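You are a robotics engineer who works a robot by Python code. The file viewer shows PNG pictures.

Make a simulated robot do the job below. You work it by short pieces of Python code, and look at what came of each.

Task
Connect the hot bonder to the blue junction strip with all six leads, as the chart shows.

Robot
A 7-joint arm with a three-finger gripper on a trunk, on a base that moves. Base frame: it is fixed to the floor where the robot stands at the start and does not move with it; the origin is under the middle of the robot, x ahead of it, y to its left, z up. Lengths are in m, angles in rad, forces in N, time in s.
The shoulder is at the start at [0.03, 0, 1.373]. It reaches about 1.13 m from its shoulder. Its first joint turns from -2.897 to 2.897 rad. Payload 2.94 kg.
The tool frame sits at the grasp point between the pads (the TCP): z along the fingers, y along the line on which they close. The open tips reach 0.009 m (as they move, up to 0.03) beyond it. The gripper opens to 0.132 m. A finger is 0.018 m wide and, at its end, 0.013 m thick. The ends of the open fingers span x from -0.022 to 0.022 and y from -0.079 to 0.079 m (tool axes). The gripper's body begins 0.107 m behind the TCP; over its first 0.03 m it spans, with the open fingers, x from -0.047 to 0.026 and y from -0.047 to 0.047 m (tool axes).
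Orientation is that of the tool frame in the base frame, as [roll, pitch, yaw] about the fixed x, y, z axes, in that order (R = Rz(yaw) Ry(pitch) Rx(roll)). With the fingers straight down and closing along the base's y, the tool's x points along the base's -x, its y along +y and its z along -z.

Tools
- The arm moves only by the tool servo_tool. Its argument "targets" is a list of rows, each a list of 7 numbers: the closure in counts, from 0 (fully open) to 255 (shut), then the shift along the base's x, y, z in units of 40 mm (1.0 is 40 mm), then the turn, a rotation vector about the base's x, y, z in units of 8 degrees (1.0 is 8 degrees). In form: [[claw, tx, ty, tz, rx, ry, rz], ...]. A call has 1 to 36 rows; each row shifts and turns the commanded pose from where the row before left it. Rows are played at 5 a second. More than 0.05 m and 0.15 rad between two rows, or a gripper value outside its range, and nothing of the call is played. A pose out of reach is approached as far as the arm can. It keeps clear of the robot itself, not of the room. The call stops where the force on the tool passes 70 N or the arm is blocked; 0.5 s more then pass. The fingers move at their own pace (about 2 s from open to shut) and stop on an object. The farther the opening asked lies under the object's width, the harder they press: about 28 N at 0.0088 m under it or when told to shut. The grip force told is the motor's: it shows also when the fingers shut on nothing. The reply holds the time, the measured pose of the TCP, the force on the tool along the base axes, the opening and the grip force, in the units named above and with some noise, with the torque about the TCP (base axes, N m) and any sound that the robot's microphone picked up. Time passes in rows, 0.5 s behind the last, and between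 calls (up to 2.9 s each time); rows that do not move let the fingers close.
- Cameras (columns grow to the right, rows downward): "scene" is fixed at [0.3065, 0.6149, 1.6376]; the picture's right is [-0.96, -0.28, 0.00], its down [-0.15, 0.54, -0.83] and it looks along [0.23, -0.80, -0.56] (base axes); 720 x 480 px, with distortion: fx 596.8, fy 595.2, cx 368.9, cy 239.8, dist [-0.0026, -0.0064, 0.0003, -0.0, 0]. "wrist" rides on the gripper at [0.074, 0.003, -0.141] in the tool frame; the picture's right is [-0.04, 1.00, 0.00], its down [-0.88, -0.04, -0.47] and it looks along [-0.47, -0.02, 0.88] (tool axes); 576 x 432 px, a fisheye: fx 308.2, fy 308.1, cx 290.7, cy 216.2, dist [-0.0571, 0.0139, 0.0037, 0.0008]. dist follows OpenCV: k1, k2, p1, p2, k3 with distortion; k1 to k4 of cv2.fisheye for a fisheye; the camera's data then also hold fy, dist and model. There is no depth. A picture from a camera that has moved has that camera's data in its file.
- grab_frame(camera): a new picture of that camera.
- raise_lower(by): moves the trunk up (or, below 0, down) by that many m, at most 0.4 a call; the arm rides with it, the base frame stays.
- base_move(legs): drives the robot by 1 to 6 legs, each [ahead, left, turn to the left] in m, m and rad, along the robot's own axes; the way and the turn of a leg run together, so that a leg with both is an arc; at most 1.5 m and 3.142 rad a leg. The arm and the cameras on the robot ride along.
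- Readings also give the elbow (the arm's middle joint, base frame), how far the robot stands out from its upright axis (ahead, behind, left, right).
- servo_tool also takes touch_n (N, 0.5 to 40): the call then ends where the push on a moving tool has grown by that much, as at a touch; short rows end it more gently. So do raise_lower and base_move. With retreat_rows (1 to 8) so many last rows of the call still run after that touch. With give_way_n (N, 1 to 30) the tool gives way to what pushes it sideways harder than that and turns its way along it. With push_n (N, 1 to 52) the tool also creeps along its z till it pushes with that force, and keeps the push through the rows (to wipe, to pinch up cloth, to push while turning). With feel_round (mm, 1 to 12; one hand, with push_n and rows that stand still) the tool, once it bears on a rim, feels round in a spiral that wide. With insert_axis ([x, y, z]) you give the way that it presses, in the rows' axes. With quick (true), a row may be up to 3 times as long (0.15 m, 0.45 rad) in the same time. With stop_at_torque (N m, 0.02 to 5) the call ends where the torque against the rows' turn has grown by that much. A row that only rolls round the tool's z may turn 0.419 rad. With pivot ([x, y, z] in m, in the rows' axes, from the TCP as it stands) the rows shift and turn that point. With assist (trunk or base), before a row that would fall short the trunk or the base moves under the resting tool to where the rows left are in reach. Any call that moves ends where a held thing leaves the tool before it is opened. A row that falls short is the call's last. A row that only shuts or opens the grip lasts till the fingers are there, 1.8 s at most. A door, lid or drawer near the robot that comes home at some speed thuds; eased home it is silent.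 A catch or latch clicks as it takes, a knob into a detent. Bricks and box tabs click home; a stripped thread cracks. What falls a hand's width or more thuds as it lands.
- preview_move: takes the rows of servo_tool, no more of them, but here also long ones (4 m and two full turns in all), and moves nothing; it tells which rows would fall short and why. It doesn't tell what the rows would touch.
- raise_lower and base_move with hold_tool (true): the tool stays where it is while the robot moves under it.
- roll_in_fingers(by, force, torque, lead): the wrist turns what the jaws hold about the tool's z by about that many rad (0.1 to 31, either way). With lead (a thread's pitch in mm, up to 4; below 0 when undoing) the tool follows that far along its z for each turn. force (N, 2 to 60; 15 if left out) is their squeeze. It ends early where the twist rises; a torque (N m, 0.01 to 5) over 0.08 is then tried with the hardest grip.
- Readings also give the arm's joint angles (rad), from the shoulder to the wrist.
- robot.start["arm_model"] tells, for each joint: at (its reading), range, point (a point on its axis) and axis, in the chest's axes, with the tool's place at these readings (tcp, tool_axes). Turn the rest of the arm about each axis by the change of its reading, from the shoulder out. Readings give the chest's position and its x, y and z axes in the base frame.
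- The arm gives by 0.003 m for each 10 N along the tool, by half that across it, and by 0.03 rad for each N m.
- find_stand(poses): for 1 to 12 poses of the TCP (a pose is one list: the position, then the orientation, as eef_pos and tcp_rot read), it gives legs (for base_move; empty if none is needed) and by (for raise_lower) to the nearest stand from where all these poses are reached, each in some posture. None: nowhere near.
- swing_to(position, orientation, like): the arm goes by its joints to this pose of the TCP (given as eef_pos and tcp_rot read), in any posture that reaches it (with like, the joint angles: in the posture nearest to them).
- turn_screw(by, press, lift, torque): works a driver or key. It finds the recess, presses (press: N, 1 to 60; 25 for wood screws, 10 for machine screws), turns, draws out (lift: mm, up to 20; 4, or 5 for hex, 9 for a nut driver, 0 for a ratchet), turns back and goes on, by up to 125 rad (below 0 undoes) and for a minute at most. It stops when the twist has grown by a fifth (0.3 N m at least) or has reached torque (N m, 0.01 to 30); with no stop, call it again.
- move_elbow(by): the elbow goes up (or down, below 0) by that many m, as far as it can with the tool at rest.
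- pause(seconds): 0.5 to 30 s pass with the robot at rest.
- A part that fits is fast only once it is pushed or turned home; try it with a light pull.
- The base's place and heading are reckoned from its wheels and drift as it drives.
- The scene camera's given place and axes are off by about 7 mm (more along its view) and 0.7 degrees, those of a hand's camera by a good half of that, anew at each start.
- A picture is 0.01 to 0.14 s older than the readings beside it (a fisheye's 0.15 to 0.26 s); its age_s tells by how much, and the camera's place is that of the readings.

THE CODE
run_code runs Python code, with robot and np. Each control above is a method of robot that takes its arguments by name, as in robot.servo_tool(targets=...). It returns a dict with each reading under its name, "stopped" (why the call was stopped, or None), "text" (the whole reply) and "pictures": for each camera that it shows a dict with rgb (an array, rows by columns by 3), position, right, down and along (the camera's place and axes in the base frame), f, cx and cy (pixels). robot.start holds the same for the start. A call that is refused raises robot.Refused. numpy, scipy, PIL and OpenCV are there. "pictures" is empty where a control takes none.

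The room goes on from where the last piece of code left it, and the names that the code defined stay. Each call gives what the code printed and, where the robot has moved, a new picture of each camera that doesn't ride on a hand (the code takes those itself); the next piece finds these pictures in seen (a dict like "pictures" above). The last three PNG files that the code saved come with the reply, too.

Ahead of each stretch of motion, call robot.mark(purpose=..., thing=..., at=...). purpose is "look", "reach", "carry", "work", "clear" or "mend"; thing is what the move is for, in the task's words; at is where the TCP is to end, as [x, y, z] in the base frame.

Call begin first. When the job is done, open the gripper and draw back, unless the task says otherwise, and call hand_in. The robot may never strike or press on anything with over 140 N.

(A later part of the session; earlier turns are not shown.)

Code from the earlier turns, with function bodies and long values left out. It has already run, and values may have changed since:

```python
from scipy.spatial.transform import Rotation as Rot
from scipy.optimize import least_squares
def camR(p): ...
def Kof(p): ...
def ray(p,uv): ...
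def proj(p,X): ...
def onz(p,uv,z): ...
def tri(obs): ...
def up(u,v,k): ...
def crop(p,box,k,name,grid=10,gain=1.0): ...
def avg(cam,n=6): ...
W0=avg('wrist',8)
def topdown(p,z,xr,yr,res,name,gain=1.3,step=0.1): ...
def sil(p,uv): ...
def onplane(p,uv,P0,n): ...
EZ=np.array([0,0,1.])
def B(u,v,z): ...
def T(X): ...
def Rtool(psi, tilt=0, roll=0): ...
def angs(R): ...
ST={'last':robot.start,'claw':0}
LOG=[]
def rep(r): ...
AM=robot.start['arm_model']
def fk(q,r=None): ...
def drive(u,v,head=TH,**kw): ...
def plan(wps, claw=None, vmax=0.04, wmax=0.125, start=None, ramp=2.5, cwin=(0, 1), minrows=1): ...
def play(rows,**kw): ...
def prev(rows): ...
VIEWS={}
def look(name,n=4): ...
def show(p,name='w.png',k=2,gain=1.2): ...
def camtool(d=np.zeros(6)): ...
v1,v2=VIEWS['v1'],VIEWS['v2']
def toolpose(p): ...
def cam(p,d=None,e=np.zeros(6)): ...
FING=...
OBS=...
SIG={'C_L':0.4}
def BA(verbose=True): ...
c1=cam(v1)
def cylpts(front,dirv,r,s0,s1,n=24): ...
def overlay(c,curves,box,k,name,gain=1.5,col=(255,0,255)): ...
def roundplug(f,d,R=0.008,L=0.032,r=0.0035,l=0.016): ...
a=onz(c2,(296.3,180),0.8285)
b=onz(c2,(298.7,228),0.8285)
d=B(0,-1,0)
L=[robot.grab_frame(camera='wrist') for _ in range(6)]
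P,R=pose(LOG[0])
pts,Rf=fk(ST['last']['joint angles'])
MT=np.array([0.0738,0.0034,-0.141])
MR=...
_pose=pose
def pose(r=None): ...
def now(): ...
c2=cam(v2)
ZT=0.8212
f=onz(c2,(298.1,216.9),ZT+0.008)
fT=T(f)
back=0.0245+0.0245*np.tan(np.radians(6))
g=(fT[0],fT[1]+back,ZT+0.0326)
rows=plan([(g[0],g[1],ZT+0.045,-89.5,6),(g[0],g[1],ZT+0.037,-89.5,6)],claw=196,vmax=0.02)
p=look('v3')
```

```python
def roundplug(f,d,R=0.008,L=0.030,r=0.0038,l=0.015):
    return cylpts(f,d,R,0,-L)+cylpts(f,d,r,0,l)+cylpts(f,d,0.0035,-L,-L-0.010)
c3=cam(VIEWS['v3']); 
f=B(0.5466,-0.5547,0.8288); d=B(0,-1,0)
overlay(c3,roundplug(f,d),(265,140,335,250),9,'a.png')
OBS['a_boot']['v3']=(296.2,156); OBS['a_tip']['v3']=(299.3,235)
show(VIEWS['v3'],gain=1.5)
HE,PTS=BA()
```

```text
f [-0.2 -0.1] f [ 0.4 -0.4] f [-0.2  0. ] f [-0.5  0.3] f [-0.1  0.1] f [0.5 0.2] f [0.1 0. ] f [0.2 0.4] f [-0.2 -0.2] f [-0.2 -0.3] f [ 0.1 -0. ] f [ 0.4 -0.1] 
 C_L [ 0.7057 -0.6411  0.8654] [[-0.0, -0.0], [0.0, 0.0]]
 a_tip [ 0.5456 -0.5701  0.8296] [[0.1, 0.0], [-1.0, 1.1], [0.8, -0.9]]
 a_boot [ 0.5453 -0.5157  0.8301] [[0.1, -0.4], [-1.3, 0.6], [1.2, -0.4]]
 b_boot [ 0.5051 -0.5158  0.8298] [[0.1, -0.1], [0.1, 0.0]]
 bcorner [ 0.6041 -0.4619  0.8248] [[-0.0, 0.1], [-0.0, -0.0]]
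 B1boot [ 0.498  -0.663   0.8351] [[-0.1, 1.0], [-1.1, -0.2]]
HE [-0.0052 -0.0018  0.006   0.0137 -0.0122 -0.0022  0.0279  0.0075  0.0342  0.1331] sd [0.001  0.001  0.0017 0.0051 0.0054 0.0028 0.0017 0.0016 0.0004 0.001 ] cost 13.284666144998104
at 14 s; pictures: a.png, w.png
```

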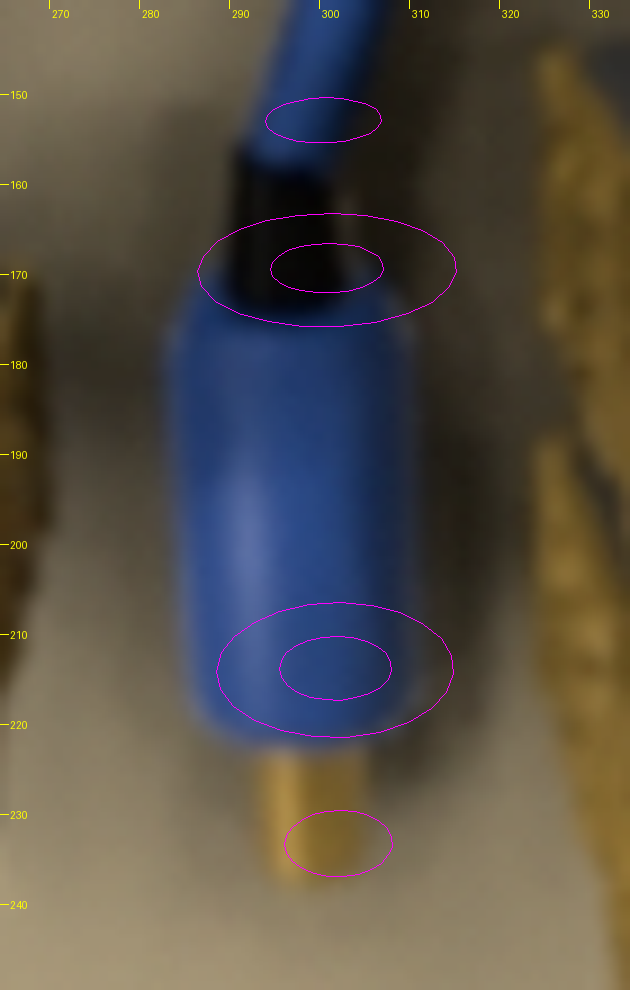

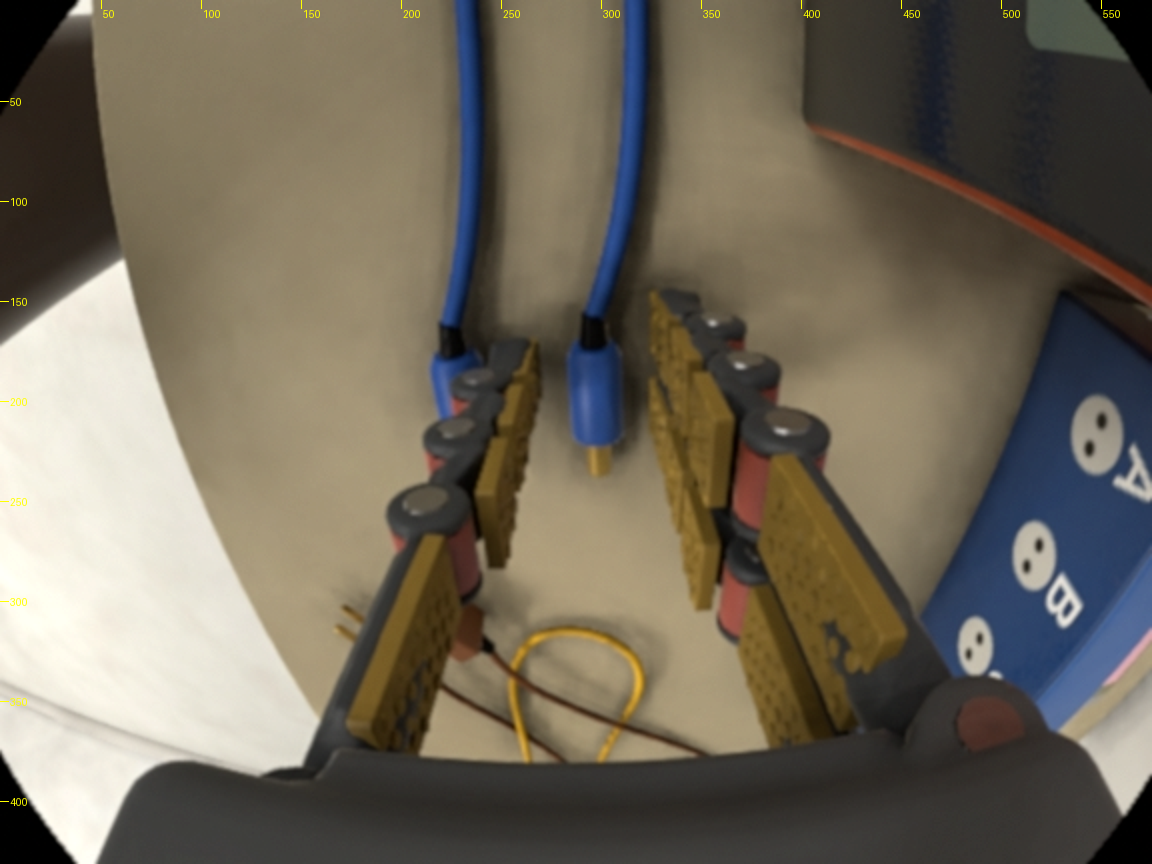

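```python
p=look('v3b',6); print(T(p['position']),T(VIEWS['v3']['position']),p['along'],VIEWS['v3']['along'])
from scipy import ndimage as ndi
def blob(p,uv,r=4,dark=True):
    g=p['rgb'].astype(float).mean(2); u,v=uv
    for _ in range(5):
        x0,y0=int(round(u)),int(round(v)); Y,X=np.mgrid[y0-r-1:y0+r+2,x0-r-1:x0+r+2]; s=g[Y,X]; m=np.hypot(X-u,Y-v)<=r
        s=-s if dark else s; th=(s[m].max()+np.percentile(s[m],20))/2; w=np.clip(s-th,0,None)*m
        u,v=(w*X).sum()/w.sum(),(w*Y).sum()/w.sum()
    return (round(u,2),round(v,2))
H3={'A_L':(550.5,208.5),'A_R':(544,224),'B_L':(519.5,271),'B_R':(513,283.5),'C_L':(490,317.5),'C_R':(484,327.5)}
H2={'A_L':(513.3,206.3),'A_R':(509.3,219),'B_L':(492.2,264.7),'B_R':(487.8,275.2),'C_L':(470.7,311.3)}
for n,uv in H3.items(): print(n,blob(VIEWS['v3'],uv),blob(p,uv))
for n,uv in H3.items(): OBS.setdefault(n,{})['v3']=blob(VIEWS['v3'],uv); SIG[n]=0.3
for n,uv in H2.items(): OBS[n]['v2']=blob(v2,uv)
OBS['C_L']['v1']=blob(v1,(397.8,233.1)); OBS['C_R']['v1']=blob(v1,(387.8,234.6))
OBS['bcorner']['v3']=(402.3,61.5)
HE,PTS=BA()
```

```text
[ 0.5466 -0.4426  0.9895] [ 0.5466 -0.4426  0.9895] [-0.1825 -0.5319 -0.8269] [-0.1825 -0.5319 -0.8269]
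A_L (np.float64(550.38), np.float64(210.02)) (np.float64(550.37), np.float64(210.05))
A_R (np.float64(544.21), np.float64(223.76)) (np.float64(544.19), np.float64(223.74))
B_L (np.float64(519.07), np.float64(272.23)) (np.float64(519.08), np.float64(272.24))
B_R (np.float64(512.9), np.float64(282.72)) (np.float64(512.89), np.float64(282.71))
C_L (np.float64(489.38), np.float64(318.82)) (np.float64(489.38), np.float64(318.83))
C_R (np.float64(483.83), np.float64(326.57)) (np.float64(483.83), np.float64(326.56))
f [-0.2  0. ] f [ 0.4 -0.5] f [-0.2  0.3] f [-0.5  0.3] f [-0.1  0.1] f [0.5 0.1] f [0.2 0. ] f [0.3 0.2] f [-0.2  0.1] f [-0.2 -0.2] f [ 0.1 -0. ] f [ 0.4 -0.2] 
 C_L [ 0.7052 -0.6412  0.8667] [[-0.0, -0.0], [-0.0, -0.1], [0.1, 0.1]]
 a_tip [ 0.5455 -0.5703  0.8304] [[-0.0, 0.5], [-0.6, 0.9], [0.2, -0.8]]
 a_boot [ 0.5453 -0.5157  0.8304] [[0.0, -0.1], [-0.8, 0.1], [0.7, -0.1]]
 b_boot [ 0.5046 -0.516   0.8306] [[0.1, -0.1], [0.1, 0.0]]
 bcorner [ 0.6036 -0.4616  0.8246] [[-0.2, -0.3], [-0.9, -0.5], [0.8, 0.3]]
 B1boot [ 0.4973 -0.6632  0.8366] [[-0.1, 1.0], [-1.2, -0.3]]
 A_L [ 0.7119 -0.5321  0.8647] [[0.0, -0.1], [-0.0, 0.1]]
 A_R [ 0.7112 -0.543   0.8649] [[0.1, -0.1], [-0.1, 0.1]]
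 B_L [ 0.709  -0.5872  0.8653] [[0.1, -0.1], [-0.1, 0.1]]
 B_R [ 0.7084 -0.5983  0.8655] [[0.0, -0.0], [-0.0, 0.0]]
 C_R [ 0.7047 -0.6523  0.8668] [[0.1, 0.1], [-0.0, -0.1]]
HE [-0.0046 -0.0013  0.0044  0.0162 -0.0134 -0.0017  0.0272  0.0068  0.0344  0.1339] sd [0.0009 0.0009 0.0016 0.0048 0.005  0.0028 0.0017 0.0016 0.0004 0.0009] cost 18.79863722602301
at 14 s; pictures: none, as the robot has not moved
```

```python
VE={}
def BA(verbose=True,extra=None):
    names=[n for n in OBS if len(OBS[n])>1]; vs=sorted({v for n in names for v in OBS[n]})
    X0=np.array([tri([(cam(VIEWS[v]),uv) for v,uv in OBS[n].items()])[0] for n in names])
    def res(x,pr=False):
        d=x[:6]; zt=x[6:8]; oo=x[8:10]; E=x[10:10+6*len(vs)].reshape(-1,6); X=x[10+6*len(vs):].reshape(-1,3)
        ct=camtool(d); o=[d[:3]/0.004,d[3:]/0.008,[(zt[0]-0.0287)/0.001,(zt[1]-0.009)/0.001,(oo[0]-0.0335)/0.001,(oo[1]-0.132)/0.002],(E/np.array([.001]*3+[.003]*3)).ravel()]
        for uv,xx,sg,k in FING:
            e=proj(ct,[xx,sg*oo[k]/2,zt[k]])-uv; o.append(e/0.6)
        C={v:cam(VIEWS[v],d,E[i]) for i,v in enumerate(vs)}
        for n,Xi in zip(names,X):
            es=[proj(C[v],Xi)-uv for v,uv in OBS[n].items()]; o+= [e/SIG.get(n,1.0) for e in es]
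            if pr: print(n,T(Xi),np.round(es,1).tolist())
        return np.concatenate(o)
    s=least_squares(res,np.r_[HE,0.028,0.009,0.0335,0.132,np.zeros(6*len(vs)),X0.ravel()],x_scale=0.001)
    for v,e in zip(vs,s.x[10:10+6*len(vs)].reshape(-1,6)): VE[v]=e
    if verbose: res(s.x,True); print('HE',s.x[:10],'sd',np.sqrt(np.diag(np.linalg.inv(s.jac.T@s.jac)))[:10],'cost',s.cost); print({v:np.round(np.r_[T(e[:3]),T(e[3:])]*1000,1).tolist() for v,e in VE.items()})
    return s.x[:6],dict(zip(names,s.x[10+6*len(vs):].reshape(-1,3)))
HE,PTS=BA()
c3=cam(VIEWS['v3']); 
for z in (0.828,0.829,0.830): print(T(onz(c3,(297.8,215.5),z)),T(onz(c3,(296.2,171),z)))
now()
```

```text
C_L [ 0.7049 -0.6407  0.8654] [[-0.0, -0.0], [0.1, -0.1], [-0.1, 0.1]]
a_tip [ 0.5456 -0.5699  0.8287] [[0.0, 0.3], [-0.1, 0.7], [-0.1, -0.6]]
a_boot [ 0.5452 -0.5154  0.8293] [[0.0, -0.1], [-0.2, -0.0], [0.2, 0.0]]
b_boot [ 0.5045 -0.5159  0.8296] [[0.1, -0.2], [0.1, 0.0]]
bcorner [ 0.6029 -0.4616  0.8245] [[-0.1, -0.3], [-0.4, -0.4], [0.4, 0.3]]
B1boot [ 0.4979 -0.6631  0.834 ] [[-0.1, 0.8], [-0.9, -0.2]]
A_L [ 0.7096 -0.5309  0.8652] [[0.0, -0.0], [-0.0, 0.1]]
A_R [ 0.709  -0.5418  0.8653] [[0.0, -0.0], [-0.0, 0.1]]
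B_L [ 0.7073 -0.5858  0.8652] [[0.0, -0.0], [-0.0, 0.0]]
B_R [ 0.7068 -0.5968  0.8652] [[-0.0, 0.0], [0.0, -0.0]]
C_R [ 0.7044 -0.6517  0.8654] [[0.0, 0.0], [-0.0, -0.0]]
HE [-0.0056 -0.0028  0.0066  0.0086 -0.0092 -0.0053  0.0289  0.0084  0.0343  0.1332] sd [0.0009 0.001  0.0012 0.0054 0.0058 0.0028 0.0008 0.0007 0.0003 0.0009] cost 10.485190496897042
{'v1': [0.5, -0.2, -0.3, -0.6, -0.1, 0.2], 'v2': [-1.3, -0.5, 0.2, -0.2, 1.1, -0.4], 'v3': [0.8, 0.7, 0.1, -0.2, -1.0, -0.8]}
[ 0.5442 -0.5563  0.828 ] [ 0.544  -0.5259  0.828 ]
[ 0.5442 -0.5557  0.829 ] [ 0.544  -0.5254  0.829 ]
[ 0.5442 -0.555   0.83  ] [ 0.544  -0.5249  0.83  ]
now [ 0.5441 -0.5304  0.8568] [-89.68   5.86   0.18]
at 14 s; pictures: none, as the robot has not moved
```

```python
def row(du=0,dv=0,dz=0,claw=None,rot=(0,0,0)):
    return [float(ST['claw'] if claw is None else claw)]+[float(x) for x in B(du,dv,dz)/0.04]+[float(x) for x in B(*rot)/8]
rows=[row(0,0.0017,-0.002)]+[row(0,0,-0.001)]*4
r=play(rows,touch_n=2.0); now()
```

```text
t=15.7 tcp(T) [ 0.5442 -0.5292  0.8516] ang [-89.6   5.9   0.1] F(T) [-0.5 -0.9  0.4] tq [-0.01 -0.01 -0.01] open 0.0311 grip 0.1 stop stopped in row 5: the force on the tool changed by as much as was asked; the commanded pose now lies on the row's line, as far along as the tool got {"joints allow a turn about the tool's z of": [4.363, -3.84], 'stopped in row 5': "the force on the tool changed by as much as was asked; the commanded pose now lies on the row's line, as far along as the tool got"}
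clock: 15.7
eef_pos: [0.3622, -0.6671, 0.8516]
tcp_rot: [3.139, 0.103, 1.276]
wrist_force: [-0.7, -0.7, 0.4]
torque: [-0.01, -0.01, -0.01]
opening: 0.0311
finger_force: 0.1
joint angles: [0.185, 0.588, 0.908, 1.644, 1.309, -0.103, 0.059]
elbow: [0.3291, -0.6193, 1.5322]
joints allow a turn about the tool's z of: [4.363, -3.84]
trunk travel left (down, up): [-0.437, 0.103]
robot x, y, heading: [-0.0028, -0.442, -0.317]
stands out: [0.487, 0.279, 0.27, 0.27]
chest position: [-0.0018, -0.443, 1.3715]
chest axes: [[0.9508, -0.3096, -0.0045], [0.3096, 0.9509, 0.0], [0.0042, -0.0013, 1.0]]
stopped in row 5: the force on the tool changed by as much as was asked; the commanded pose now lies on the row's line, as far along as the tool got
now [ 0.546  -0.5265  0.8521] [-89.68   5.93   0.17]
at 16 s; pictures: scene
```

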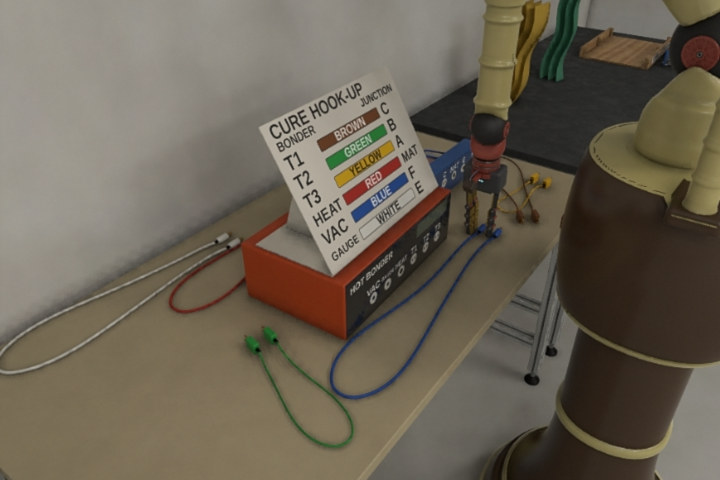

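```python
pose=_pose
def rep(r):
    ST['last']=r; LOG.append(r); p,R=pose(r)
    ex={k:v for k,v in r.items() if k not in robot.start and not k.startswith('joints allow') and not k.startswith('stopped in')}
    print('t=%.1f'%r['clock'],'tcp(T)',T(p),'ang',np.round(angs(R),1),'F(T)',np.round(T(r['wrist_force']),1),'tq',np.round(T(r['torque']),2),'open',r['opening'],'grip',r['finger_force'],'stop',r['stopped'],ex)
    return r
def play(rows,**kw):
    for i in range(0,len(rows),36):
        r=robot.servo_tool(targets=rows[i:i+36],**kw); ST['claw']=rows[i:i+36][-1][0]; rep(r)
        if r['stopped']: break
    return r
def now():
    P,R=toolpose(robot.grab_frame(camera='wrist')['pictures']['wrist']); pts,Rf=fk(ST['last']['joint angles'])
    print('   cam-derived',T(P),np.round(angs(R),2),' fk',T(pts[-1]),np.round(angs(Rf),2))
p=look('v4a')
r=play([row(0,0,0.0017,claw=215),row(claw=255),row(claw=255)]); now()
p=look('v4'); crop(p,(230,100,370,260),7,'a.png',gain=1.7)
for k in ('v3','v4a','v4'): print(k,blob(VIEWS[k],(519,272) if k=='v3' else (522,273),r=5))
print([ (T(l['eef_pos']),T(fk(l['joint angles'],l)[0][-1])) for l in LOG])
```

```text
t=16.9 tcp(T) [ 0.5445 -0.5291  0.854 ] ang [-89.6   5.9   0. ] F(T) [-0.3 -0.5  0.5] tq [ 0.01 -0.05 -0.01] open 0.0159 grip 28.0 stop None {'mean force': [0.08, -0.18, 0.27]}
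   cam-derived [ 0.5451 -0.5282  0.8536] [-89.5    5.96   0.19]  fk [ 0.5437 -0.527   0.8532] [-89.75   5.99  -0.15]
v3 (np.float64(519.06), np.float64(272.23))
v4a (np.float64(521.88), np.float64(277.31))
v4 (np.float64(521.41), np.float64(275.2))
[(array([-0.1174, -0.8544,  1.1942]), array([-0.1149, -0.8515,  1.1962])), (array([ 0.5715, -0.7212,  0.9613]), array([ 0.5742, -0.7202,  0.9634])), (array([ 0.5472, -0.5105,  0.8958]), array([ 0.5471, -0.507 ,  0.8968])), (array([ 0.544 , -0.5296,  0.8556]), array([ 0.5447, -0.5285,  0.857 ])), (array([ 0.5442, -0.5292,  0.8516]), array([ 0.5458, -0.5268,  0.8523])), (array([ 0.5445, -0.5291,  0.854 ]), array([ 0.5437, -0.527 ,  0.8532]))]
at 17 s; pictures: scene, a.png
```

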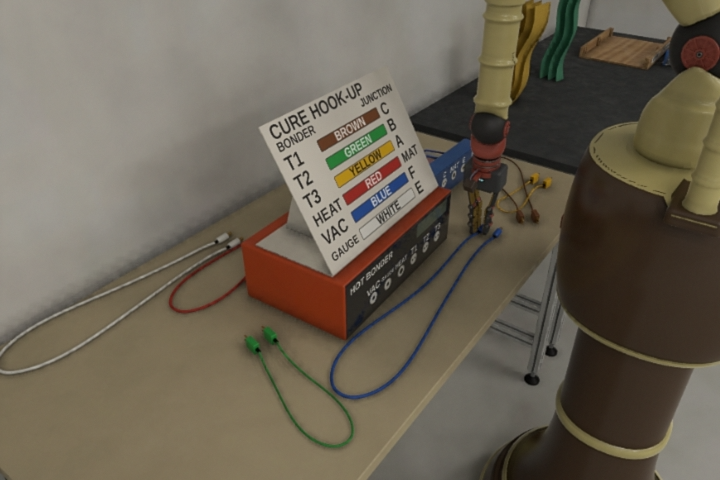

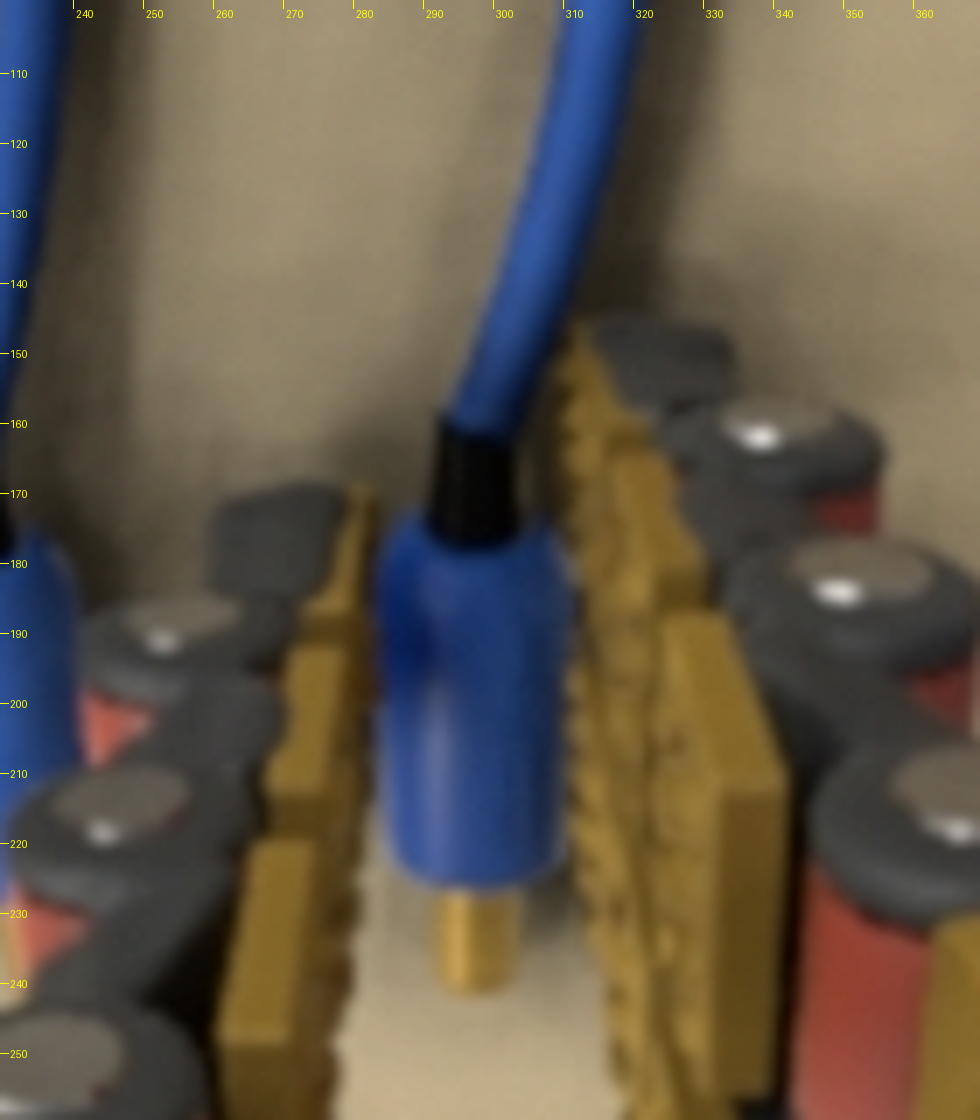

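```python
def toolpose(p):
    if 'tcp' not in p:
        R=camR(p)@MR.T; return p['position']-R@MT,R
    return p['tcp']
def now(): pass
VIEWS['v3']['tcp']=pose(LOG[3]); VIEWS['v4a']['tcp']=pose(LOG[4]); VIEWS['v4']['tcp']=pose(LOG[5])
for k in('v4a','v4'):
    for n in ('A_L','A_R','B_L','B_R','C_L','C_R'):
        OBS[n][k]=blob(VIEWS[k],proj(cam(VIEWS[k]),PTS[n]))
HE,PTS=BA()
def edges(p,v,u0,u1,ch=None):
    im=p['rgb'].astype(float); g=(im[v,u0:u1]@np.array(ch)) if ch is not None else im[v,u0:u1].mean(1)
    return np.round(g).astype(int)
p=VIEWS['v4']
for v in (165,170,230,234,238): print(v,edges(p,v,286,309,(1,0,-1)) if v>200 else edges(p,v,286,309))
print('col',np.round(p['rgb'][218:248,295:299].astype(float).mean(1)@np.array([1,0,-1])))
```

```text
C_L [ 0.7051 -0.6406  0.8642] [[0.0, 0.0], [0.1, -0.0], [-0.0, 0.1], [-0.1, 0.0], [-0.0, -0.1]]
a_tip [ 0.5457 -0.5699  0.8275] [[0.1, 0.2], [-0.2, 1.0], [0.0, -0.8]]
a_boot [ 0.5452 -0.5154  0.8281] [[0.1, -0.2], [-0.4, 0.1], [0.4, -0.1]]
b_boot [ 0.5046 -0.5158  0.8282] [[0.1, -0.2], [0.2, 0.0]]
bcorner [ 0.6031 -0.4614  0.823 ] [[-0.1, -0.2], [-0.5, -0.4], [0.5, 0.3]]
B1boot [ 0.4983 -0.6631  0.8321] [[-0.1, 0.7], [-0.7, -0.1]]
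A_L [ 0.7106 -0.5312  0.8635] [[-0.0, -0.1], [0.0, -0.0], [0.0, 0.0], [-0.0, 0.0]]
A_R [ 0.7098 -0.542   0.8638] [[0.0, -0.0], [-0.0, 0.0], [0.0, 0.0], [-0.0, -0.0]]
B_L [ 0.7079 -0.5859  0.8639] [[0.0, -0.0], [-0.0, 0.0], [0.0, -0.0], [0.0, 0.0]]
B_R [ 0.7072 -0.5968  0.864 ] [[-0.0, 0.1], [0.0, -0.0], [0.0, -0.0], [0.0, 0.0]]
C_R [ 0.7046 -0.6516  0.8643] [[0.0, 0.1], [-0.0, -0.0], [0.0, -0.0], [0.0, -0.0]]
HE [-0.0061 -0.0031  0.0063  0.0074 -0.0062 -0.006   0.029   0.0084  0.0343  0.1333] sd [0.0009 0.001  0.0012 0.0053 0.0057 0.0028 0.0008 0.0007 0.0003 0.0009] cost 11.006942259044578
{'v1': [0.2, 0.0, -0.1, -0.2, 0.0, 0.7], 'v2': [-0.9, 0.2, 0.5, -0.6, 0.9, 1.8], 'v3': [1.0, 0.1, 0.4, -0.8, -1.9, -2.3], 'v4': [-0.3, -0.5, -0.6, 0.7, 0.8, -0.6], 'v4a': [0.1, 0.2, -0.2, 0.7, 0.2, -0.1]}
165 [38 38 39 40 38 31 17  7  9 10  6  5  4  3  2  2  4 12 20 22 19 17 18]
170 [35 36 37 36 30 20  9  6  8  8  6  4  4  4  3  2  4 12 25 26 21 17 17]
230 [23 23 24 25 28 35 45 55 61 63 60 54 48 45 44 42 39 34 26 19 15 13 13]
234 [24 24 24 25 28 37 48 58 64 66 63 58 53 51 49 47 42 37 28 23 20 19 19]
238 [27 26 26 27 29 36 45 55 63 65 64 60 56 52 50 48 43 36 30 25 24 24 22]
col [-47. -47. -48. -48. -48. -48. -46. -36. -16.  12.  36.  50.  56.  58.  58.  60.  60.  60.  61.  61.  61.  59.  55.  48.  39.  33.  30.  30.  30.
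  30.]
at 17 s; pictures: none, as the robot has not moved
```

```python
def unit(x): x=np.array(x,float); return x/np.linalg.norm(x)
def hd(psi,pit=0): return B(np.cos(np.radians(psi))*np.cos(np.radians(pit)),np.sin(np.radians(psi))*np.cos(np.radians(pit)),np.sin(np.radians(pit)))
def fit_round(p,z,pin,boot,vfront,psi0,R=0.008,L=0.030,l=0.015,cham=0.0008):
    # pin, boot: pixels on the axis' image; vfront: row of the body's far outline
    c=cam(p); a=onz(c,pin,z); b=onz(c,boot,z); d=unit(a-b)
    def r(s):
        ring=cylpts(a+s[0]*d-cham*d,d,R,0,0,90)[0]; return [proj(c,ring)[:,1].max()-vfront]
    s=least_squares(r,[-0.005],x_scale=0.001).x[0]; f=a+s*d
    return f,d
ZT=0.820
p=VIEWS['v4']; f,d=fit_round(p,ZT+0.008,(297.1,236),(297.3,169),226.3,-90)
print(T(f),np.degrees(np.arctan2(T(d)[1],T(d)[0])))
overlay(cam(p),roundplug(f,d),(265,140,335,250),9,'a.png')
P,R=toolpose(p); HELD=dict(f=R.T@(f-P),d=R.T@d,up=R.T@EZ,l=0.015); print(HELD)
def tool_for(front,psi,held=None,roll=0):
    # tool pose that puts the held plug's front face at 'front', level and heading psi
    h=held or HELD; d=unit(h['d']); upv=unit(h['up']-d*(h['up']@d)); A=np.array([d,np.cross(upv,d),upv]).T
    D=hd(psi); Wm=Rot.from_rotvec(D*np.radians(roll)).as_matrix()@np.array([D,np.cross(EZ,D),EZ]).T; R=Wm@A.T
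    return list(T(front-R@h['f']))+list(angs(R))
PSJ=-2.8; Cc=(PTS['C_L']+PTS['C_R'])/2; Cc[2]=0.864
SOCK={n:Cc+hd(PSJ-90)*0.055*(i-2) for i,n in enumerate(['A','B','C','MAT','E','F'])}
tg=tool_for(SOCK['F']-hd(PSJ)*(0.015+0.012),PSJ); print(np.array(tg))
robot.mark(purpose='carry',thing='blue lead plug to junction F',at=[float(x) for x in B(*tg[:3])])
rows=plan([(0.548,-0.535,0.885,-88,6),(0.585,-0.66,0.915,-60,6),(0.615,-0.785,0.90,-18,6),tg],vmax=0.03)
prev(rows); r=play(rows)
p=look('f1'); show(p,gain=1.4)
```

```text
[ 0.5441 -0.5561  0.828 ] -91.24815007270963
{'f': array([-0.0242, -0.0006,  0.0286]), 'd': array([-0.9943, -0.029 ,  0.1028]), 'up': array([-0.1028,  0.0006, -0.9947]), 'l': 0.015}
[ 0.6429 -0.8084  0.89   -1.1389  5.9015  0.0338]
16 rows: would fall short: row 10, 11, 12, 13, 14, 15 (row 10: joint 5 at its end (1 is at the shoulder); short by 0.016 m and 0.087 rad; another posture of the arm reaches the last pose; with assist the robot looks for a place from which the rows are in reach)
t=20.0 tcp(T) [ 0.5968 -0.7249  0.909 ] ang [-41.6   6.1  -0.2] F(T) [-0.4 -0.2 -1.3] tq [-0.02 -0.04 -0.02] open 0.0159 grip 27.2 stop None {'out of reach, approached as far as the arm can': 'row 10 (row 10: joint 5 at its end (1 is at the shoulder); short by 0.016 m and 0.087 rad)'}
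at 20 s; pictures: scene, a.png, w.png
```

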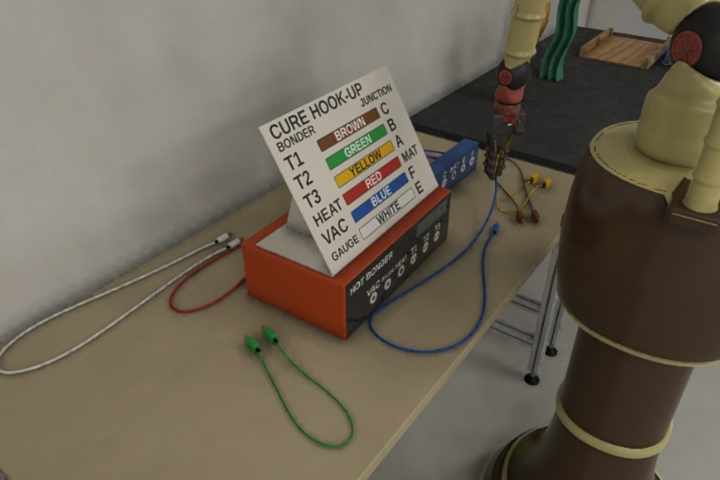

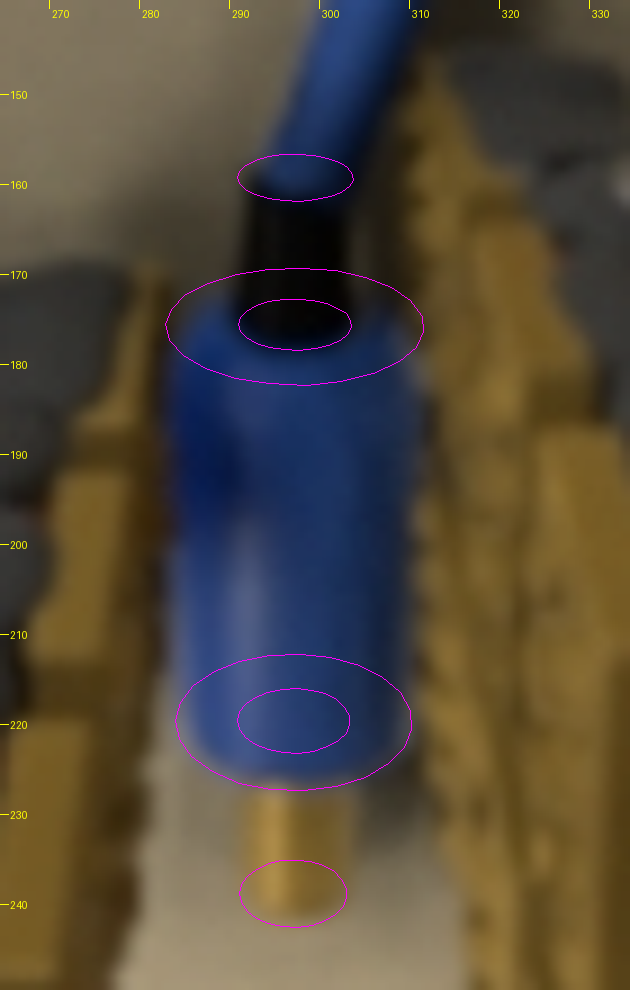

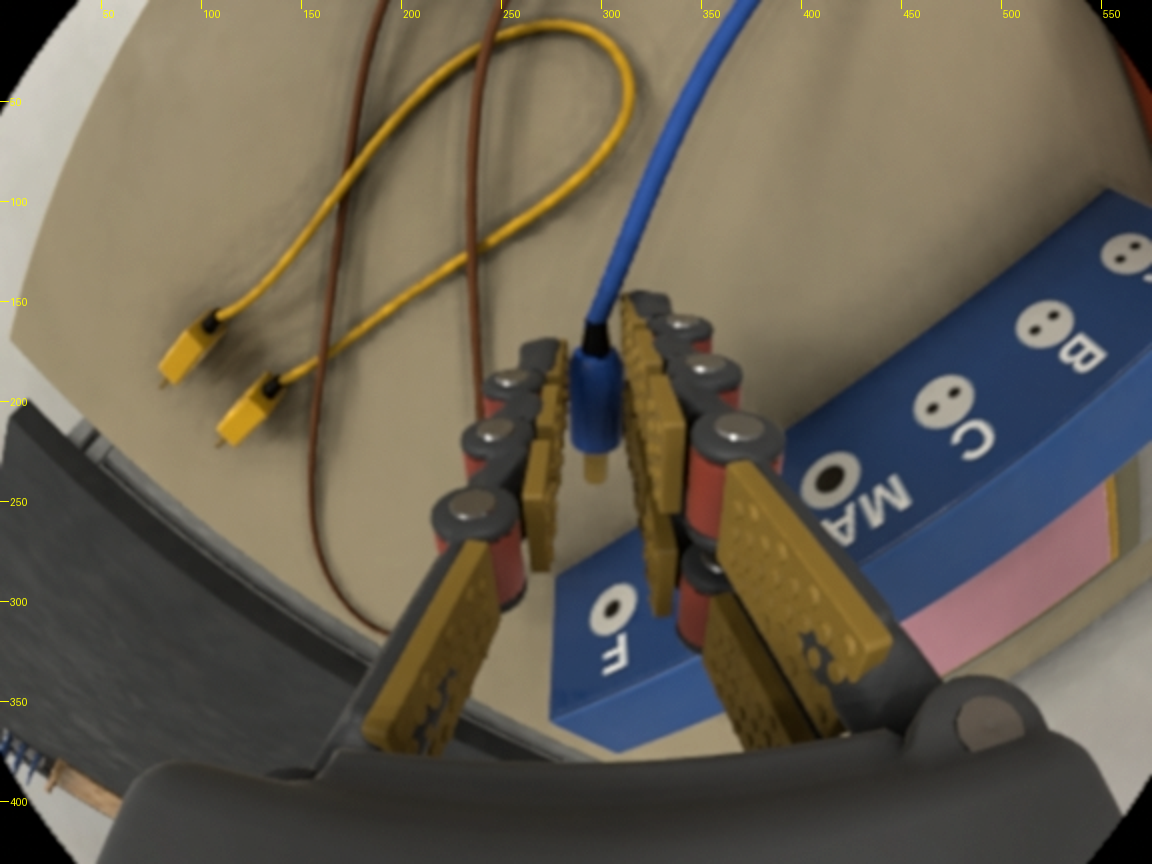

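```python
print(ST['last']['text'])
rows=plan([(0.615,-0.785,0.90,-18,6),tg],vmax=0.03); r=robot.preview_move(targets=rows); print(r)
for n in ('A_L','A_R','B_L','B_R','C_L','C_R'):
    uv=proj(cam(VIEWS['f1']),PTS[n]); b=blob(VIEWS['f1'],uv); print(n,uv,b); OBS[n]['f1']=b
```

```text
clock: 20.0
eef_pos: [0.3542, -0.8696, 0.909]
tcp_rot: [-3.138, 0.106, 2.114]
wrist_force: [-0.5, -0.1, -1.3]
torque: [-0.03, -0.03, -0.02]
opening: 0.0159
finger_force: 27.2
joint angles: [0.578, 1.093, -0.187, 2.089, 2.702, -0.04, -2.566]
elbow: [0.2741, -0.7629, 1.5844]
out of reach, approached as far as the arm can: row 10 (row 10: joint 5 at its end (1 is at the shoulder); short by 0.016 m and 0.087 rad)
joints allow a turn about the tool's z of: [5.585, -0.349]
trunk travel left (down, up): [-0.437, 0.103]
robot x, y, heading: [-0.0028, -0.442, -0.317]
stands out: [0.517, 0.279, 0.27, 0.339]
chest position: [-0.0013, -0.4462, 1.3728]
chest axes: [[0.9509, -0.3096, -0.0045], [0.3096, 0.9509, 0.0021], [0.0037, -0.0034, 1.0]]
{'stopped': None, 'text': 'would fall short: row 2, 3, 4, 5, 6, 7 (row 2: joint 5 at its end (1 is at the shoulder); short by 0.015 m and 0.087 rad; another posture of the arm reaches the last pose; with assist the robot looks for a place from which the rows are in reach)', 'would fall short': 'row 2, 3, 4, 5, 6, 7 (row 2: joint 5 at its end (1 is at the shoulder); short by 0.015 m and 0.087 rad; another posture of the arm reaches the last pose; with assist the robot looks for a place from which the rows are in reach)', 'pictures': {}}
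A_L [566.814  125.7132] (np.float64(567.2), np.float64(122.46))
A_R [559.4965 131.9516] (np.float64(559.66), np.float64(129.06))
B_L [525.8933 159.8004] (np.float64(526.39), np.float64(157.18))
B_R [516.735  167.0319] (np.float64(517.07), np.float64(164.72))
C_L [476.1774 197.5845] (np.float64(476.65), np.float64(195.75))
C_R [465.2125 205.4873] (np.float64(465.79), np.float64(203.74))
at 20 s; pictures: scene
```

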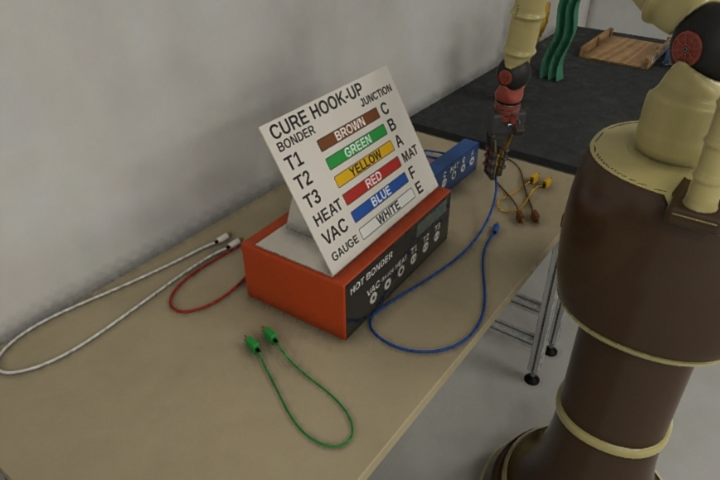

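```python
RNG=np.array(AM['range'])
def ik(w,s=None,q0=None,r=None):
    P=B(*w[:3]); R=Rtool(*w[3:]); q0=np.array(q0 if q0 is not None else [0.6,0.4,0.9,1.5,0.2,0.3,-0.6])
    def f(q):
        pts,Rf=fk(q,r); return np.r_[(pts[-1]-P)*100,Rot.from_matrix(Rf@R.T).as_rotvec()*30,(q[1]+q[2]+q[3]-s)*3 if s else 0,(q-q0)*0.01]
    o=least_squares(f,np.clip(q0,RNG[:,0]+1e-3,RNG[:,1]-1e-3),bounds=(RNG[:,0],RNG[:,1])); return o.x,np.linalg.norm(o.fun[:6])
qn=np.array(ST['last']['joint angles'])
for w,s in [((0.612,-0.785,0.91,-18,6,0),2.8),((0.612,-0.785,0.91,-18,6,0),2.88),((0.605,-0.77,0.92,-25,6,0),2.9)]:
    q,e=ik(w,s); print(w,s,q,e)
    for t in np.linspace(0,1,7):
        pts,Rf=fk(qn+(q-qn)*t); print('  ',T(pts[-1]),np.round(angs(Rf),1),'pin',T(pts[-1]+Rf@(HELD['f']+HELD['d']*0.015)))
```

```text
(0.612, -0.785, 0.91, -18, 6, 0) 2.8 [ 0.6818  0.7118  0.6266  1.4616  0.1776  0.2435 -0.5505] 6.347668576950607e-06
   [ 0.5992 -0.7235  0.9105] [-41.7   6.1  -0.3] pin [ 0.6298 -0.7524  0.8846]
   [ 0.6242 -0.7447  0.9143] [-37.7  10.2   0.6] pin [ 0.6584 -0.7721  0.8915]
   [ 0.6441 -0.7557  0.9175] [-33.3  12.8   2.3] pin [ 0.6815 -0.7805  0.8967]
   [ 0.654  -0.7596  0.9188] [-28.9  13.5   3.9] pin [ 0.6937 -0.781   0.8986]
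   [ 0.6512 -0.7617  0.9174] [-24.7  12.3   4.5] pin [ 0.692  -0.7797  0.8962]
   [ 0.636  -0.7684  0.9138] [-21.    9.6   3.4] pin [ 0.6768 -0.7837  0.8905]
   [ 0.612 -0.785  0.91 ] [-18.   6.  -0.] pin [ 0.6517 -0.799   0.8841]
(0.612, -0.785, 0.91, -18, 6, 0) 2.88 [ 0.6818  0.9993  0.0637  1.8167  0.2615  0.1655 -0.6361] 6.037642627449455e-05
   [ 0.5992 -0.7235  0.9105] [-41.7   6.1  -0.3] pin [ 0.6298 -0.7524  0.8846]
   [ 0.6143 -0.7411  0.912 ] [-37.8   9.    0. ] pin [ 0.648  -0.7684  0.8883]
   [ 0.6274 -0.752   0.9134] [-33.6  10.9   1. ] pin [ 0.6638 -0.7769  0.8911]
   [ 0.635  -0.7581  0.9139] [-29.4  11.4   2. ] pin [ 0.6734 -0.7801  0.8921]
   [ 0.6347 -0.7629  0.9133] [-25.3  10.6   2.5] pin [ 0.6745 -0.7817  0.8908]
   [ 0.6264 -0.7706  0.9117] [-21.5   8.7   2. ] pin [ 0.6666 -0.7866  0.8877]
   [ 0.612 -0.785  0.91 ] [-18.   6.  -0.] pin [ 0.6517 -0.799   0.8841]
(0.605, -0.77, 0.92, -25, 6, 0) 2.9 [ 0.6626  0.9395  0.1152  1.8452  0.2078  0.1383 -0.4431] 4.799245986161153e-05
   [ 0.5992 -0.7235  0.9105] [-41.7   6.1  -0.3] pin [ 0.6298 -0.7524  0.8846]
   [ 0.6113 -0.738   0.9137] [-38.9   8.7   0. ] pin [ 0.6443 -0.7659  0.8897]
   [ 0.6219 -0.7464  0.9166] [-36.   10.3   1. ] pin [ 0.657  -0.7726  0.8938]
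   [ 0.6276 -0.7503  0.9186] [-32.9  10.6   2. ] pin [ 0.6644 -0.7745  0.8962]
   [ 0.6264 -0.7531  0.9196] [-30.    9.8   2.5] pin [ 0.6642 -0.7749  0.8966]
   [ 0.6183 -0.7585  0.9198] [-27.4   8.1   2. ] pin [ 0.6563 -0.7784  0.8955]
   [ 0.605 -0.77   0.92 ] [-25.   6.  -0.] pin [ 0.6427 -0.7887  0.8941]
at 20 s; pictures: none, as the robot has not moved
```

```python
w=(0.595,-0.79,0.925,-12,6,0); q,e=ik(w,2.86); print(q,e)
for t in np.linspace(0,1,7):
    pts,Rf=fk(qn+(q-qn)*t); print('  pin',T(pts[-1]+Rf@(HELD['f']+HELD['d']*0.015)))
robot.mark(purpose='mend',thing='wrist posture, blue lead plug held',at=[float(x) for x in B(*w[:3])])
r=robot.swing_to(position=[float(x) for x in B(*w[:3])],orientation=[float(x) for x in Rot.from_matrix(Rtool(*w[3:])).as_euler('xyz')],like=[float(x) for x in q]); rep(r); print(r['joint angles'])
if abs(r['joint angles'][4])<1.2 and not r['stopped']:
    r=robot.raise_lower(by=-0.2,hold_tool=True); rep(r); print(r['joint angles'],r['chest position'])
p=look('f2'); show(p,gain=1.4)
```

```text
[ 0.7139  0.846   0.2878  1.7261  0.2924  0.1942 -0.8016] 2.2992245208008062e-05
  pin [ 0.6298 -0.7524  0.8846]
  pin [ 0.6486 -0.7704  0.8918]
  pin [ 0.664  -0.7798  0.8979]
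  pin [ 0.672  -0.7829  0.9018]
  pin [ 0.6699 -0.784   0.9029]
  pin [ 0.6572 -0.788   0.9015]
  pin [ 0.6359 -0.7997  0.8991]
Traceback (most recent call last):
  File "code25", line 6, in <module>
    r=robot.swing_to(position=[float(x) for x in B(*w[:3])],orientation=[float(x) for x in Rot.from_matrix(Rtool(*w[3:])).as_euler('xyz')],like=[float(x) for x in q]); rep(r); print(r['joint angles'])
Refused: it found no way there; nothing moved
at 20 s; pictures: scene
```

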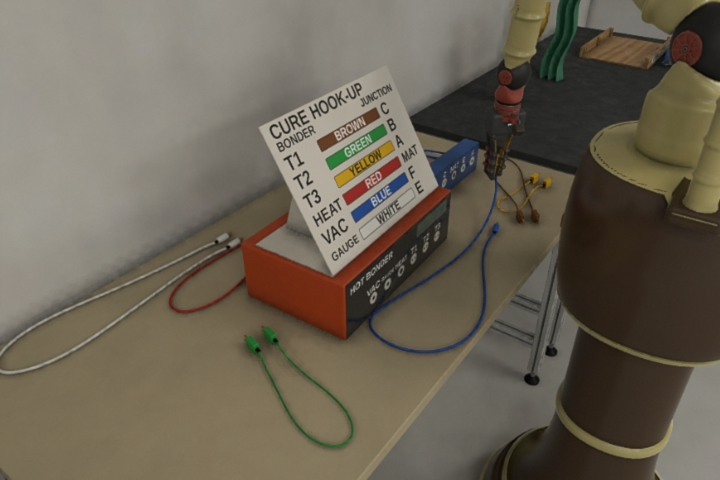

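```python
def swing(w,q):
    return robot.swing_to(position=[float(x) for x in B(*w[:3])],orientation=[float(x) for x in Rot.from_matrix(Rtool(*w[3:])).as_euler('xyz')],like=[float(x) for x in q])
done=False
for w,s in [((0.575,-0.78,0.95,-15,6,0),2.85),((0.56,-0.77,0.99,-15,6,0),2.8),((0.56,-0.76,1.04,-15,6,0),2.75)]:
    q,e=ik(w,s); pins=np.array([T((lambda pr:pr[0][-1]+pr[1]@(HELD['f']+HELD['d']*0.015))(fk(qn+(q-qn)*t))) for t in np.linspace(0,1,9)])
    print(w,q,e,pins[:,0].max(),pins[:,2].min())
    try:
        robot.mark(purpose='mend',thing='wrist posture, blue lead plug held',at=[float(x) for x in B(*w[:3])])
        r=swing(w,q); rep(r); print(r['joint angles']); done=True; break
    except robot.Refused as ex: print('refused',ex)
```

```text
(0.575, -0.78, 0.95, -15, 6, 0) [ 0.7228  0.6802  0.464   1.7058  0.2622  0.2007 -0.7282] 1.197962473954471e-05 0.6645588806354034 0.8846412467247173
refused it found no way there; nothing moved
(0.56, -0.77, 0.99, -15, 6, 0) [ 0.7284  0.4936  0.6121  1.6943  0.2129  0.2497 -0.6832] 6.074107371665317e-06 0.668018339094549 0.8846412467247173
refused it found no way there; nothing moved
(0.56, -0.76, 1.04, -15, 6, 0) [ 0.7139  0.4319  0.5114  1.8067  0.174   0.2978 -0.6287] 8.619132848518922e-06 0.6768341478511105 0.8846412467247173
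refused it found no way there; nothing moved
at 20 s; pictures: scene
```

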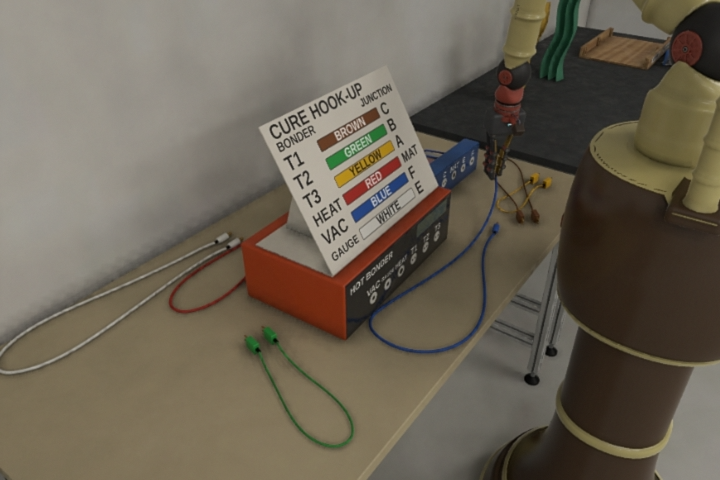

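```python
def ok(rows):
    t=robot.preview_move(targets=rows[:36])['text']; return t.startswith('every'),t
print(angs(pose()[1]),T(pose()[0]))
res=[]
for t1,r1,t2,r2 in [(8,-4,8,4),(8,-5,9,5),(9,-4,9,4),(10,-5,10,5),(7,-6,7,6),(12,-4,14,0),(14,-4,14,0),(16,-4,18,0),(10,0,12,4),(12,0,12,6),(12,3,10,6),(14,4,10,8),(9,3,9,6),(9,-8,9,8),(12,-8,12,8)]:
    wps=[(0.597,-0.73,0.91,-41,t1,r1),(0.60,-0.745,0.91,-38,t2,r2),(0.615,-0.785,0.90,-18,6,0),tg]
    rows=plan(wps,vmax=0.03); o,t=ok(rows); print((t1,r1,t2,r2),len(rows),t[:110])
```

```text
[-41.5985   6.0734  -0.2047] [ 0.5968 -0.7249  0.909 ]
(8, -4, 8, 4) 10 would fall short: row 3, 6, 7, 8, 9, 10 (row 3: the arm can't take that pose from this posture; short by 0.006
(8, -5, 9, 5) 10 every row is in reach
(9, -4, 9, 4) 10 every row is in reach
(10, -5, 10, 5) 10 every row is in reach
(7, -6, 7, 6) 10 would fall short: row 4, 8, 9, 10 (row 4: joint 5 at its end (1 is at the shoulder); short by 0.012 m and 0.07
(12, -4, 14, 0) 10 would fall short: row 5 (row 5: the arm can't take that pose from this posture; short by 0.006 m and 0.052 rad
(14, -4, 14, 0) 10 would fall short: row 5 (row 5: the arm can't take that pose from this posture; short by 0.005 m and 0.035 rad
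(16, -4, 18, 0) 10 would fall short: row 2, 4 (row 2: the arm can't take that pose from this posture; short by 0.001 m and 0.087 
(10, 0, 12, 4) 9 would fall short: row 4 (row 4: the arm can't take that pose from this posture; short by 0.004 m and 0.035 rad
(12, 0, 12, 6) 10 every row is in reach
(12, 3, 10, 6) 10 every row is in reach
(14, 4, 10, 8) 10 every row is in reach
(9, 3, 9, 6) 9 would fall short: row 2 (row 2: the arm can't take that pose from this posture; short by 0.011 m and 0.07 rad;
(9, -8, 9, 8) 11 every row is in reach
(12, -8, 12, 8) 12 every row is in reach
at 20 s; pictures: scene
```

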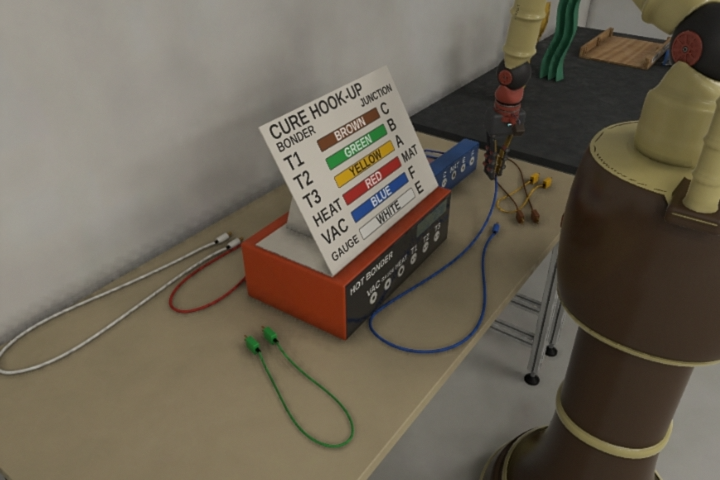

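```python
tg=tool_for(SOCK['F']-hd(PSJ)*(0.015+0.028),PSJ)
rows=plan([(0.597,-0.73,0.91,-41,10,-5),(0.60,-0.745,0.91,-38,10,5),(0.612,-0.785,0.90,-18,6,0),tg],vmax=0.03); o,t=ok(rows); print(t)
if o:
    robot.mark(purpose='carry',thing='blue lead plug to junction F',at=[float(x) for x in B(*tg[:3])])
    r=play(rows); print(r['joint angles']); look('f2')
    if abs(r['joint angles'][4])<1.2 and r['joint angles'][5]>0.05:
        r=robot.raise_lower(by=-0.2,hold_tool=True); rep(r); print(r['joint angles'],r['chest position'])
    p=look('f3'); show(p,gain=1.4)
```

```text
every row is in reach
t=23.5 tcp(T) [ 0.628  -0.8047  0.8913] ang [-0.8  5.7  0.2] F(T) [-0.1 -0.  -0.2] tq [ 0.01 -0.01 -0.01] open 0.0159 grip 27.7 stop None {}
[0.698, 1.194, -0.199, 1.84, 0.286, 0.239, -0.972]
t=27.0 tcp(T) [ 0.6284 -0.8046  0.8912] ang [-0.7  5.6  0.4] F(T) [-0.3 -0.3 -1.3] tq [-0.02  0.   -0.05] open 0.0159 grip 28.3 stop None {}
[0.698, 0.866, -0.298, 2.002, 0.143, 0.499, -0.82] [-0.0029, -0.4454, 1.1736]
at 27 s; pictures: scene, w.png
```

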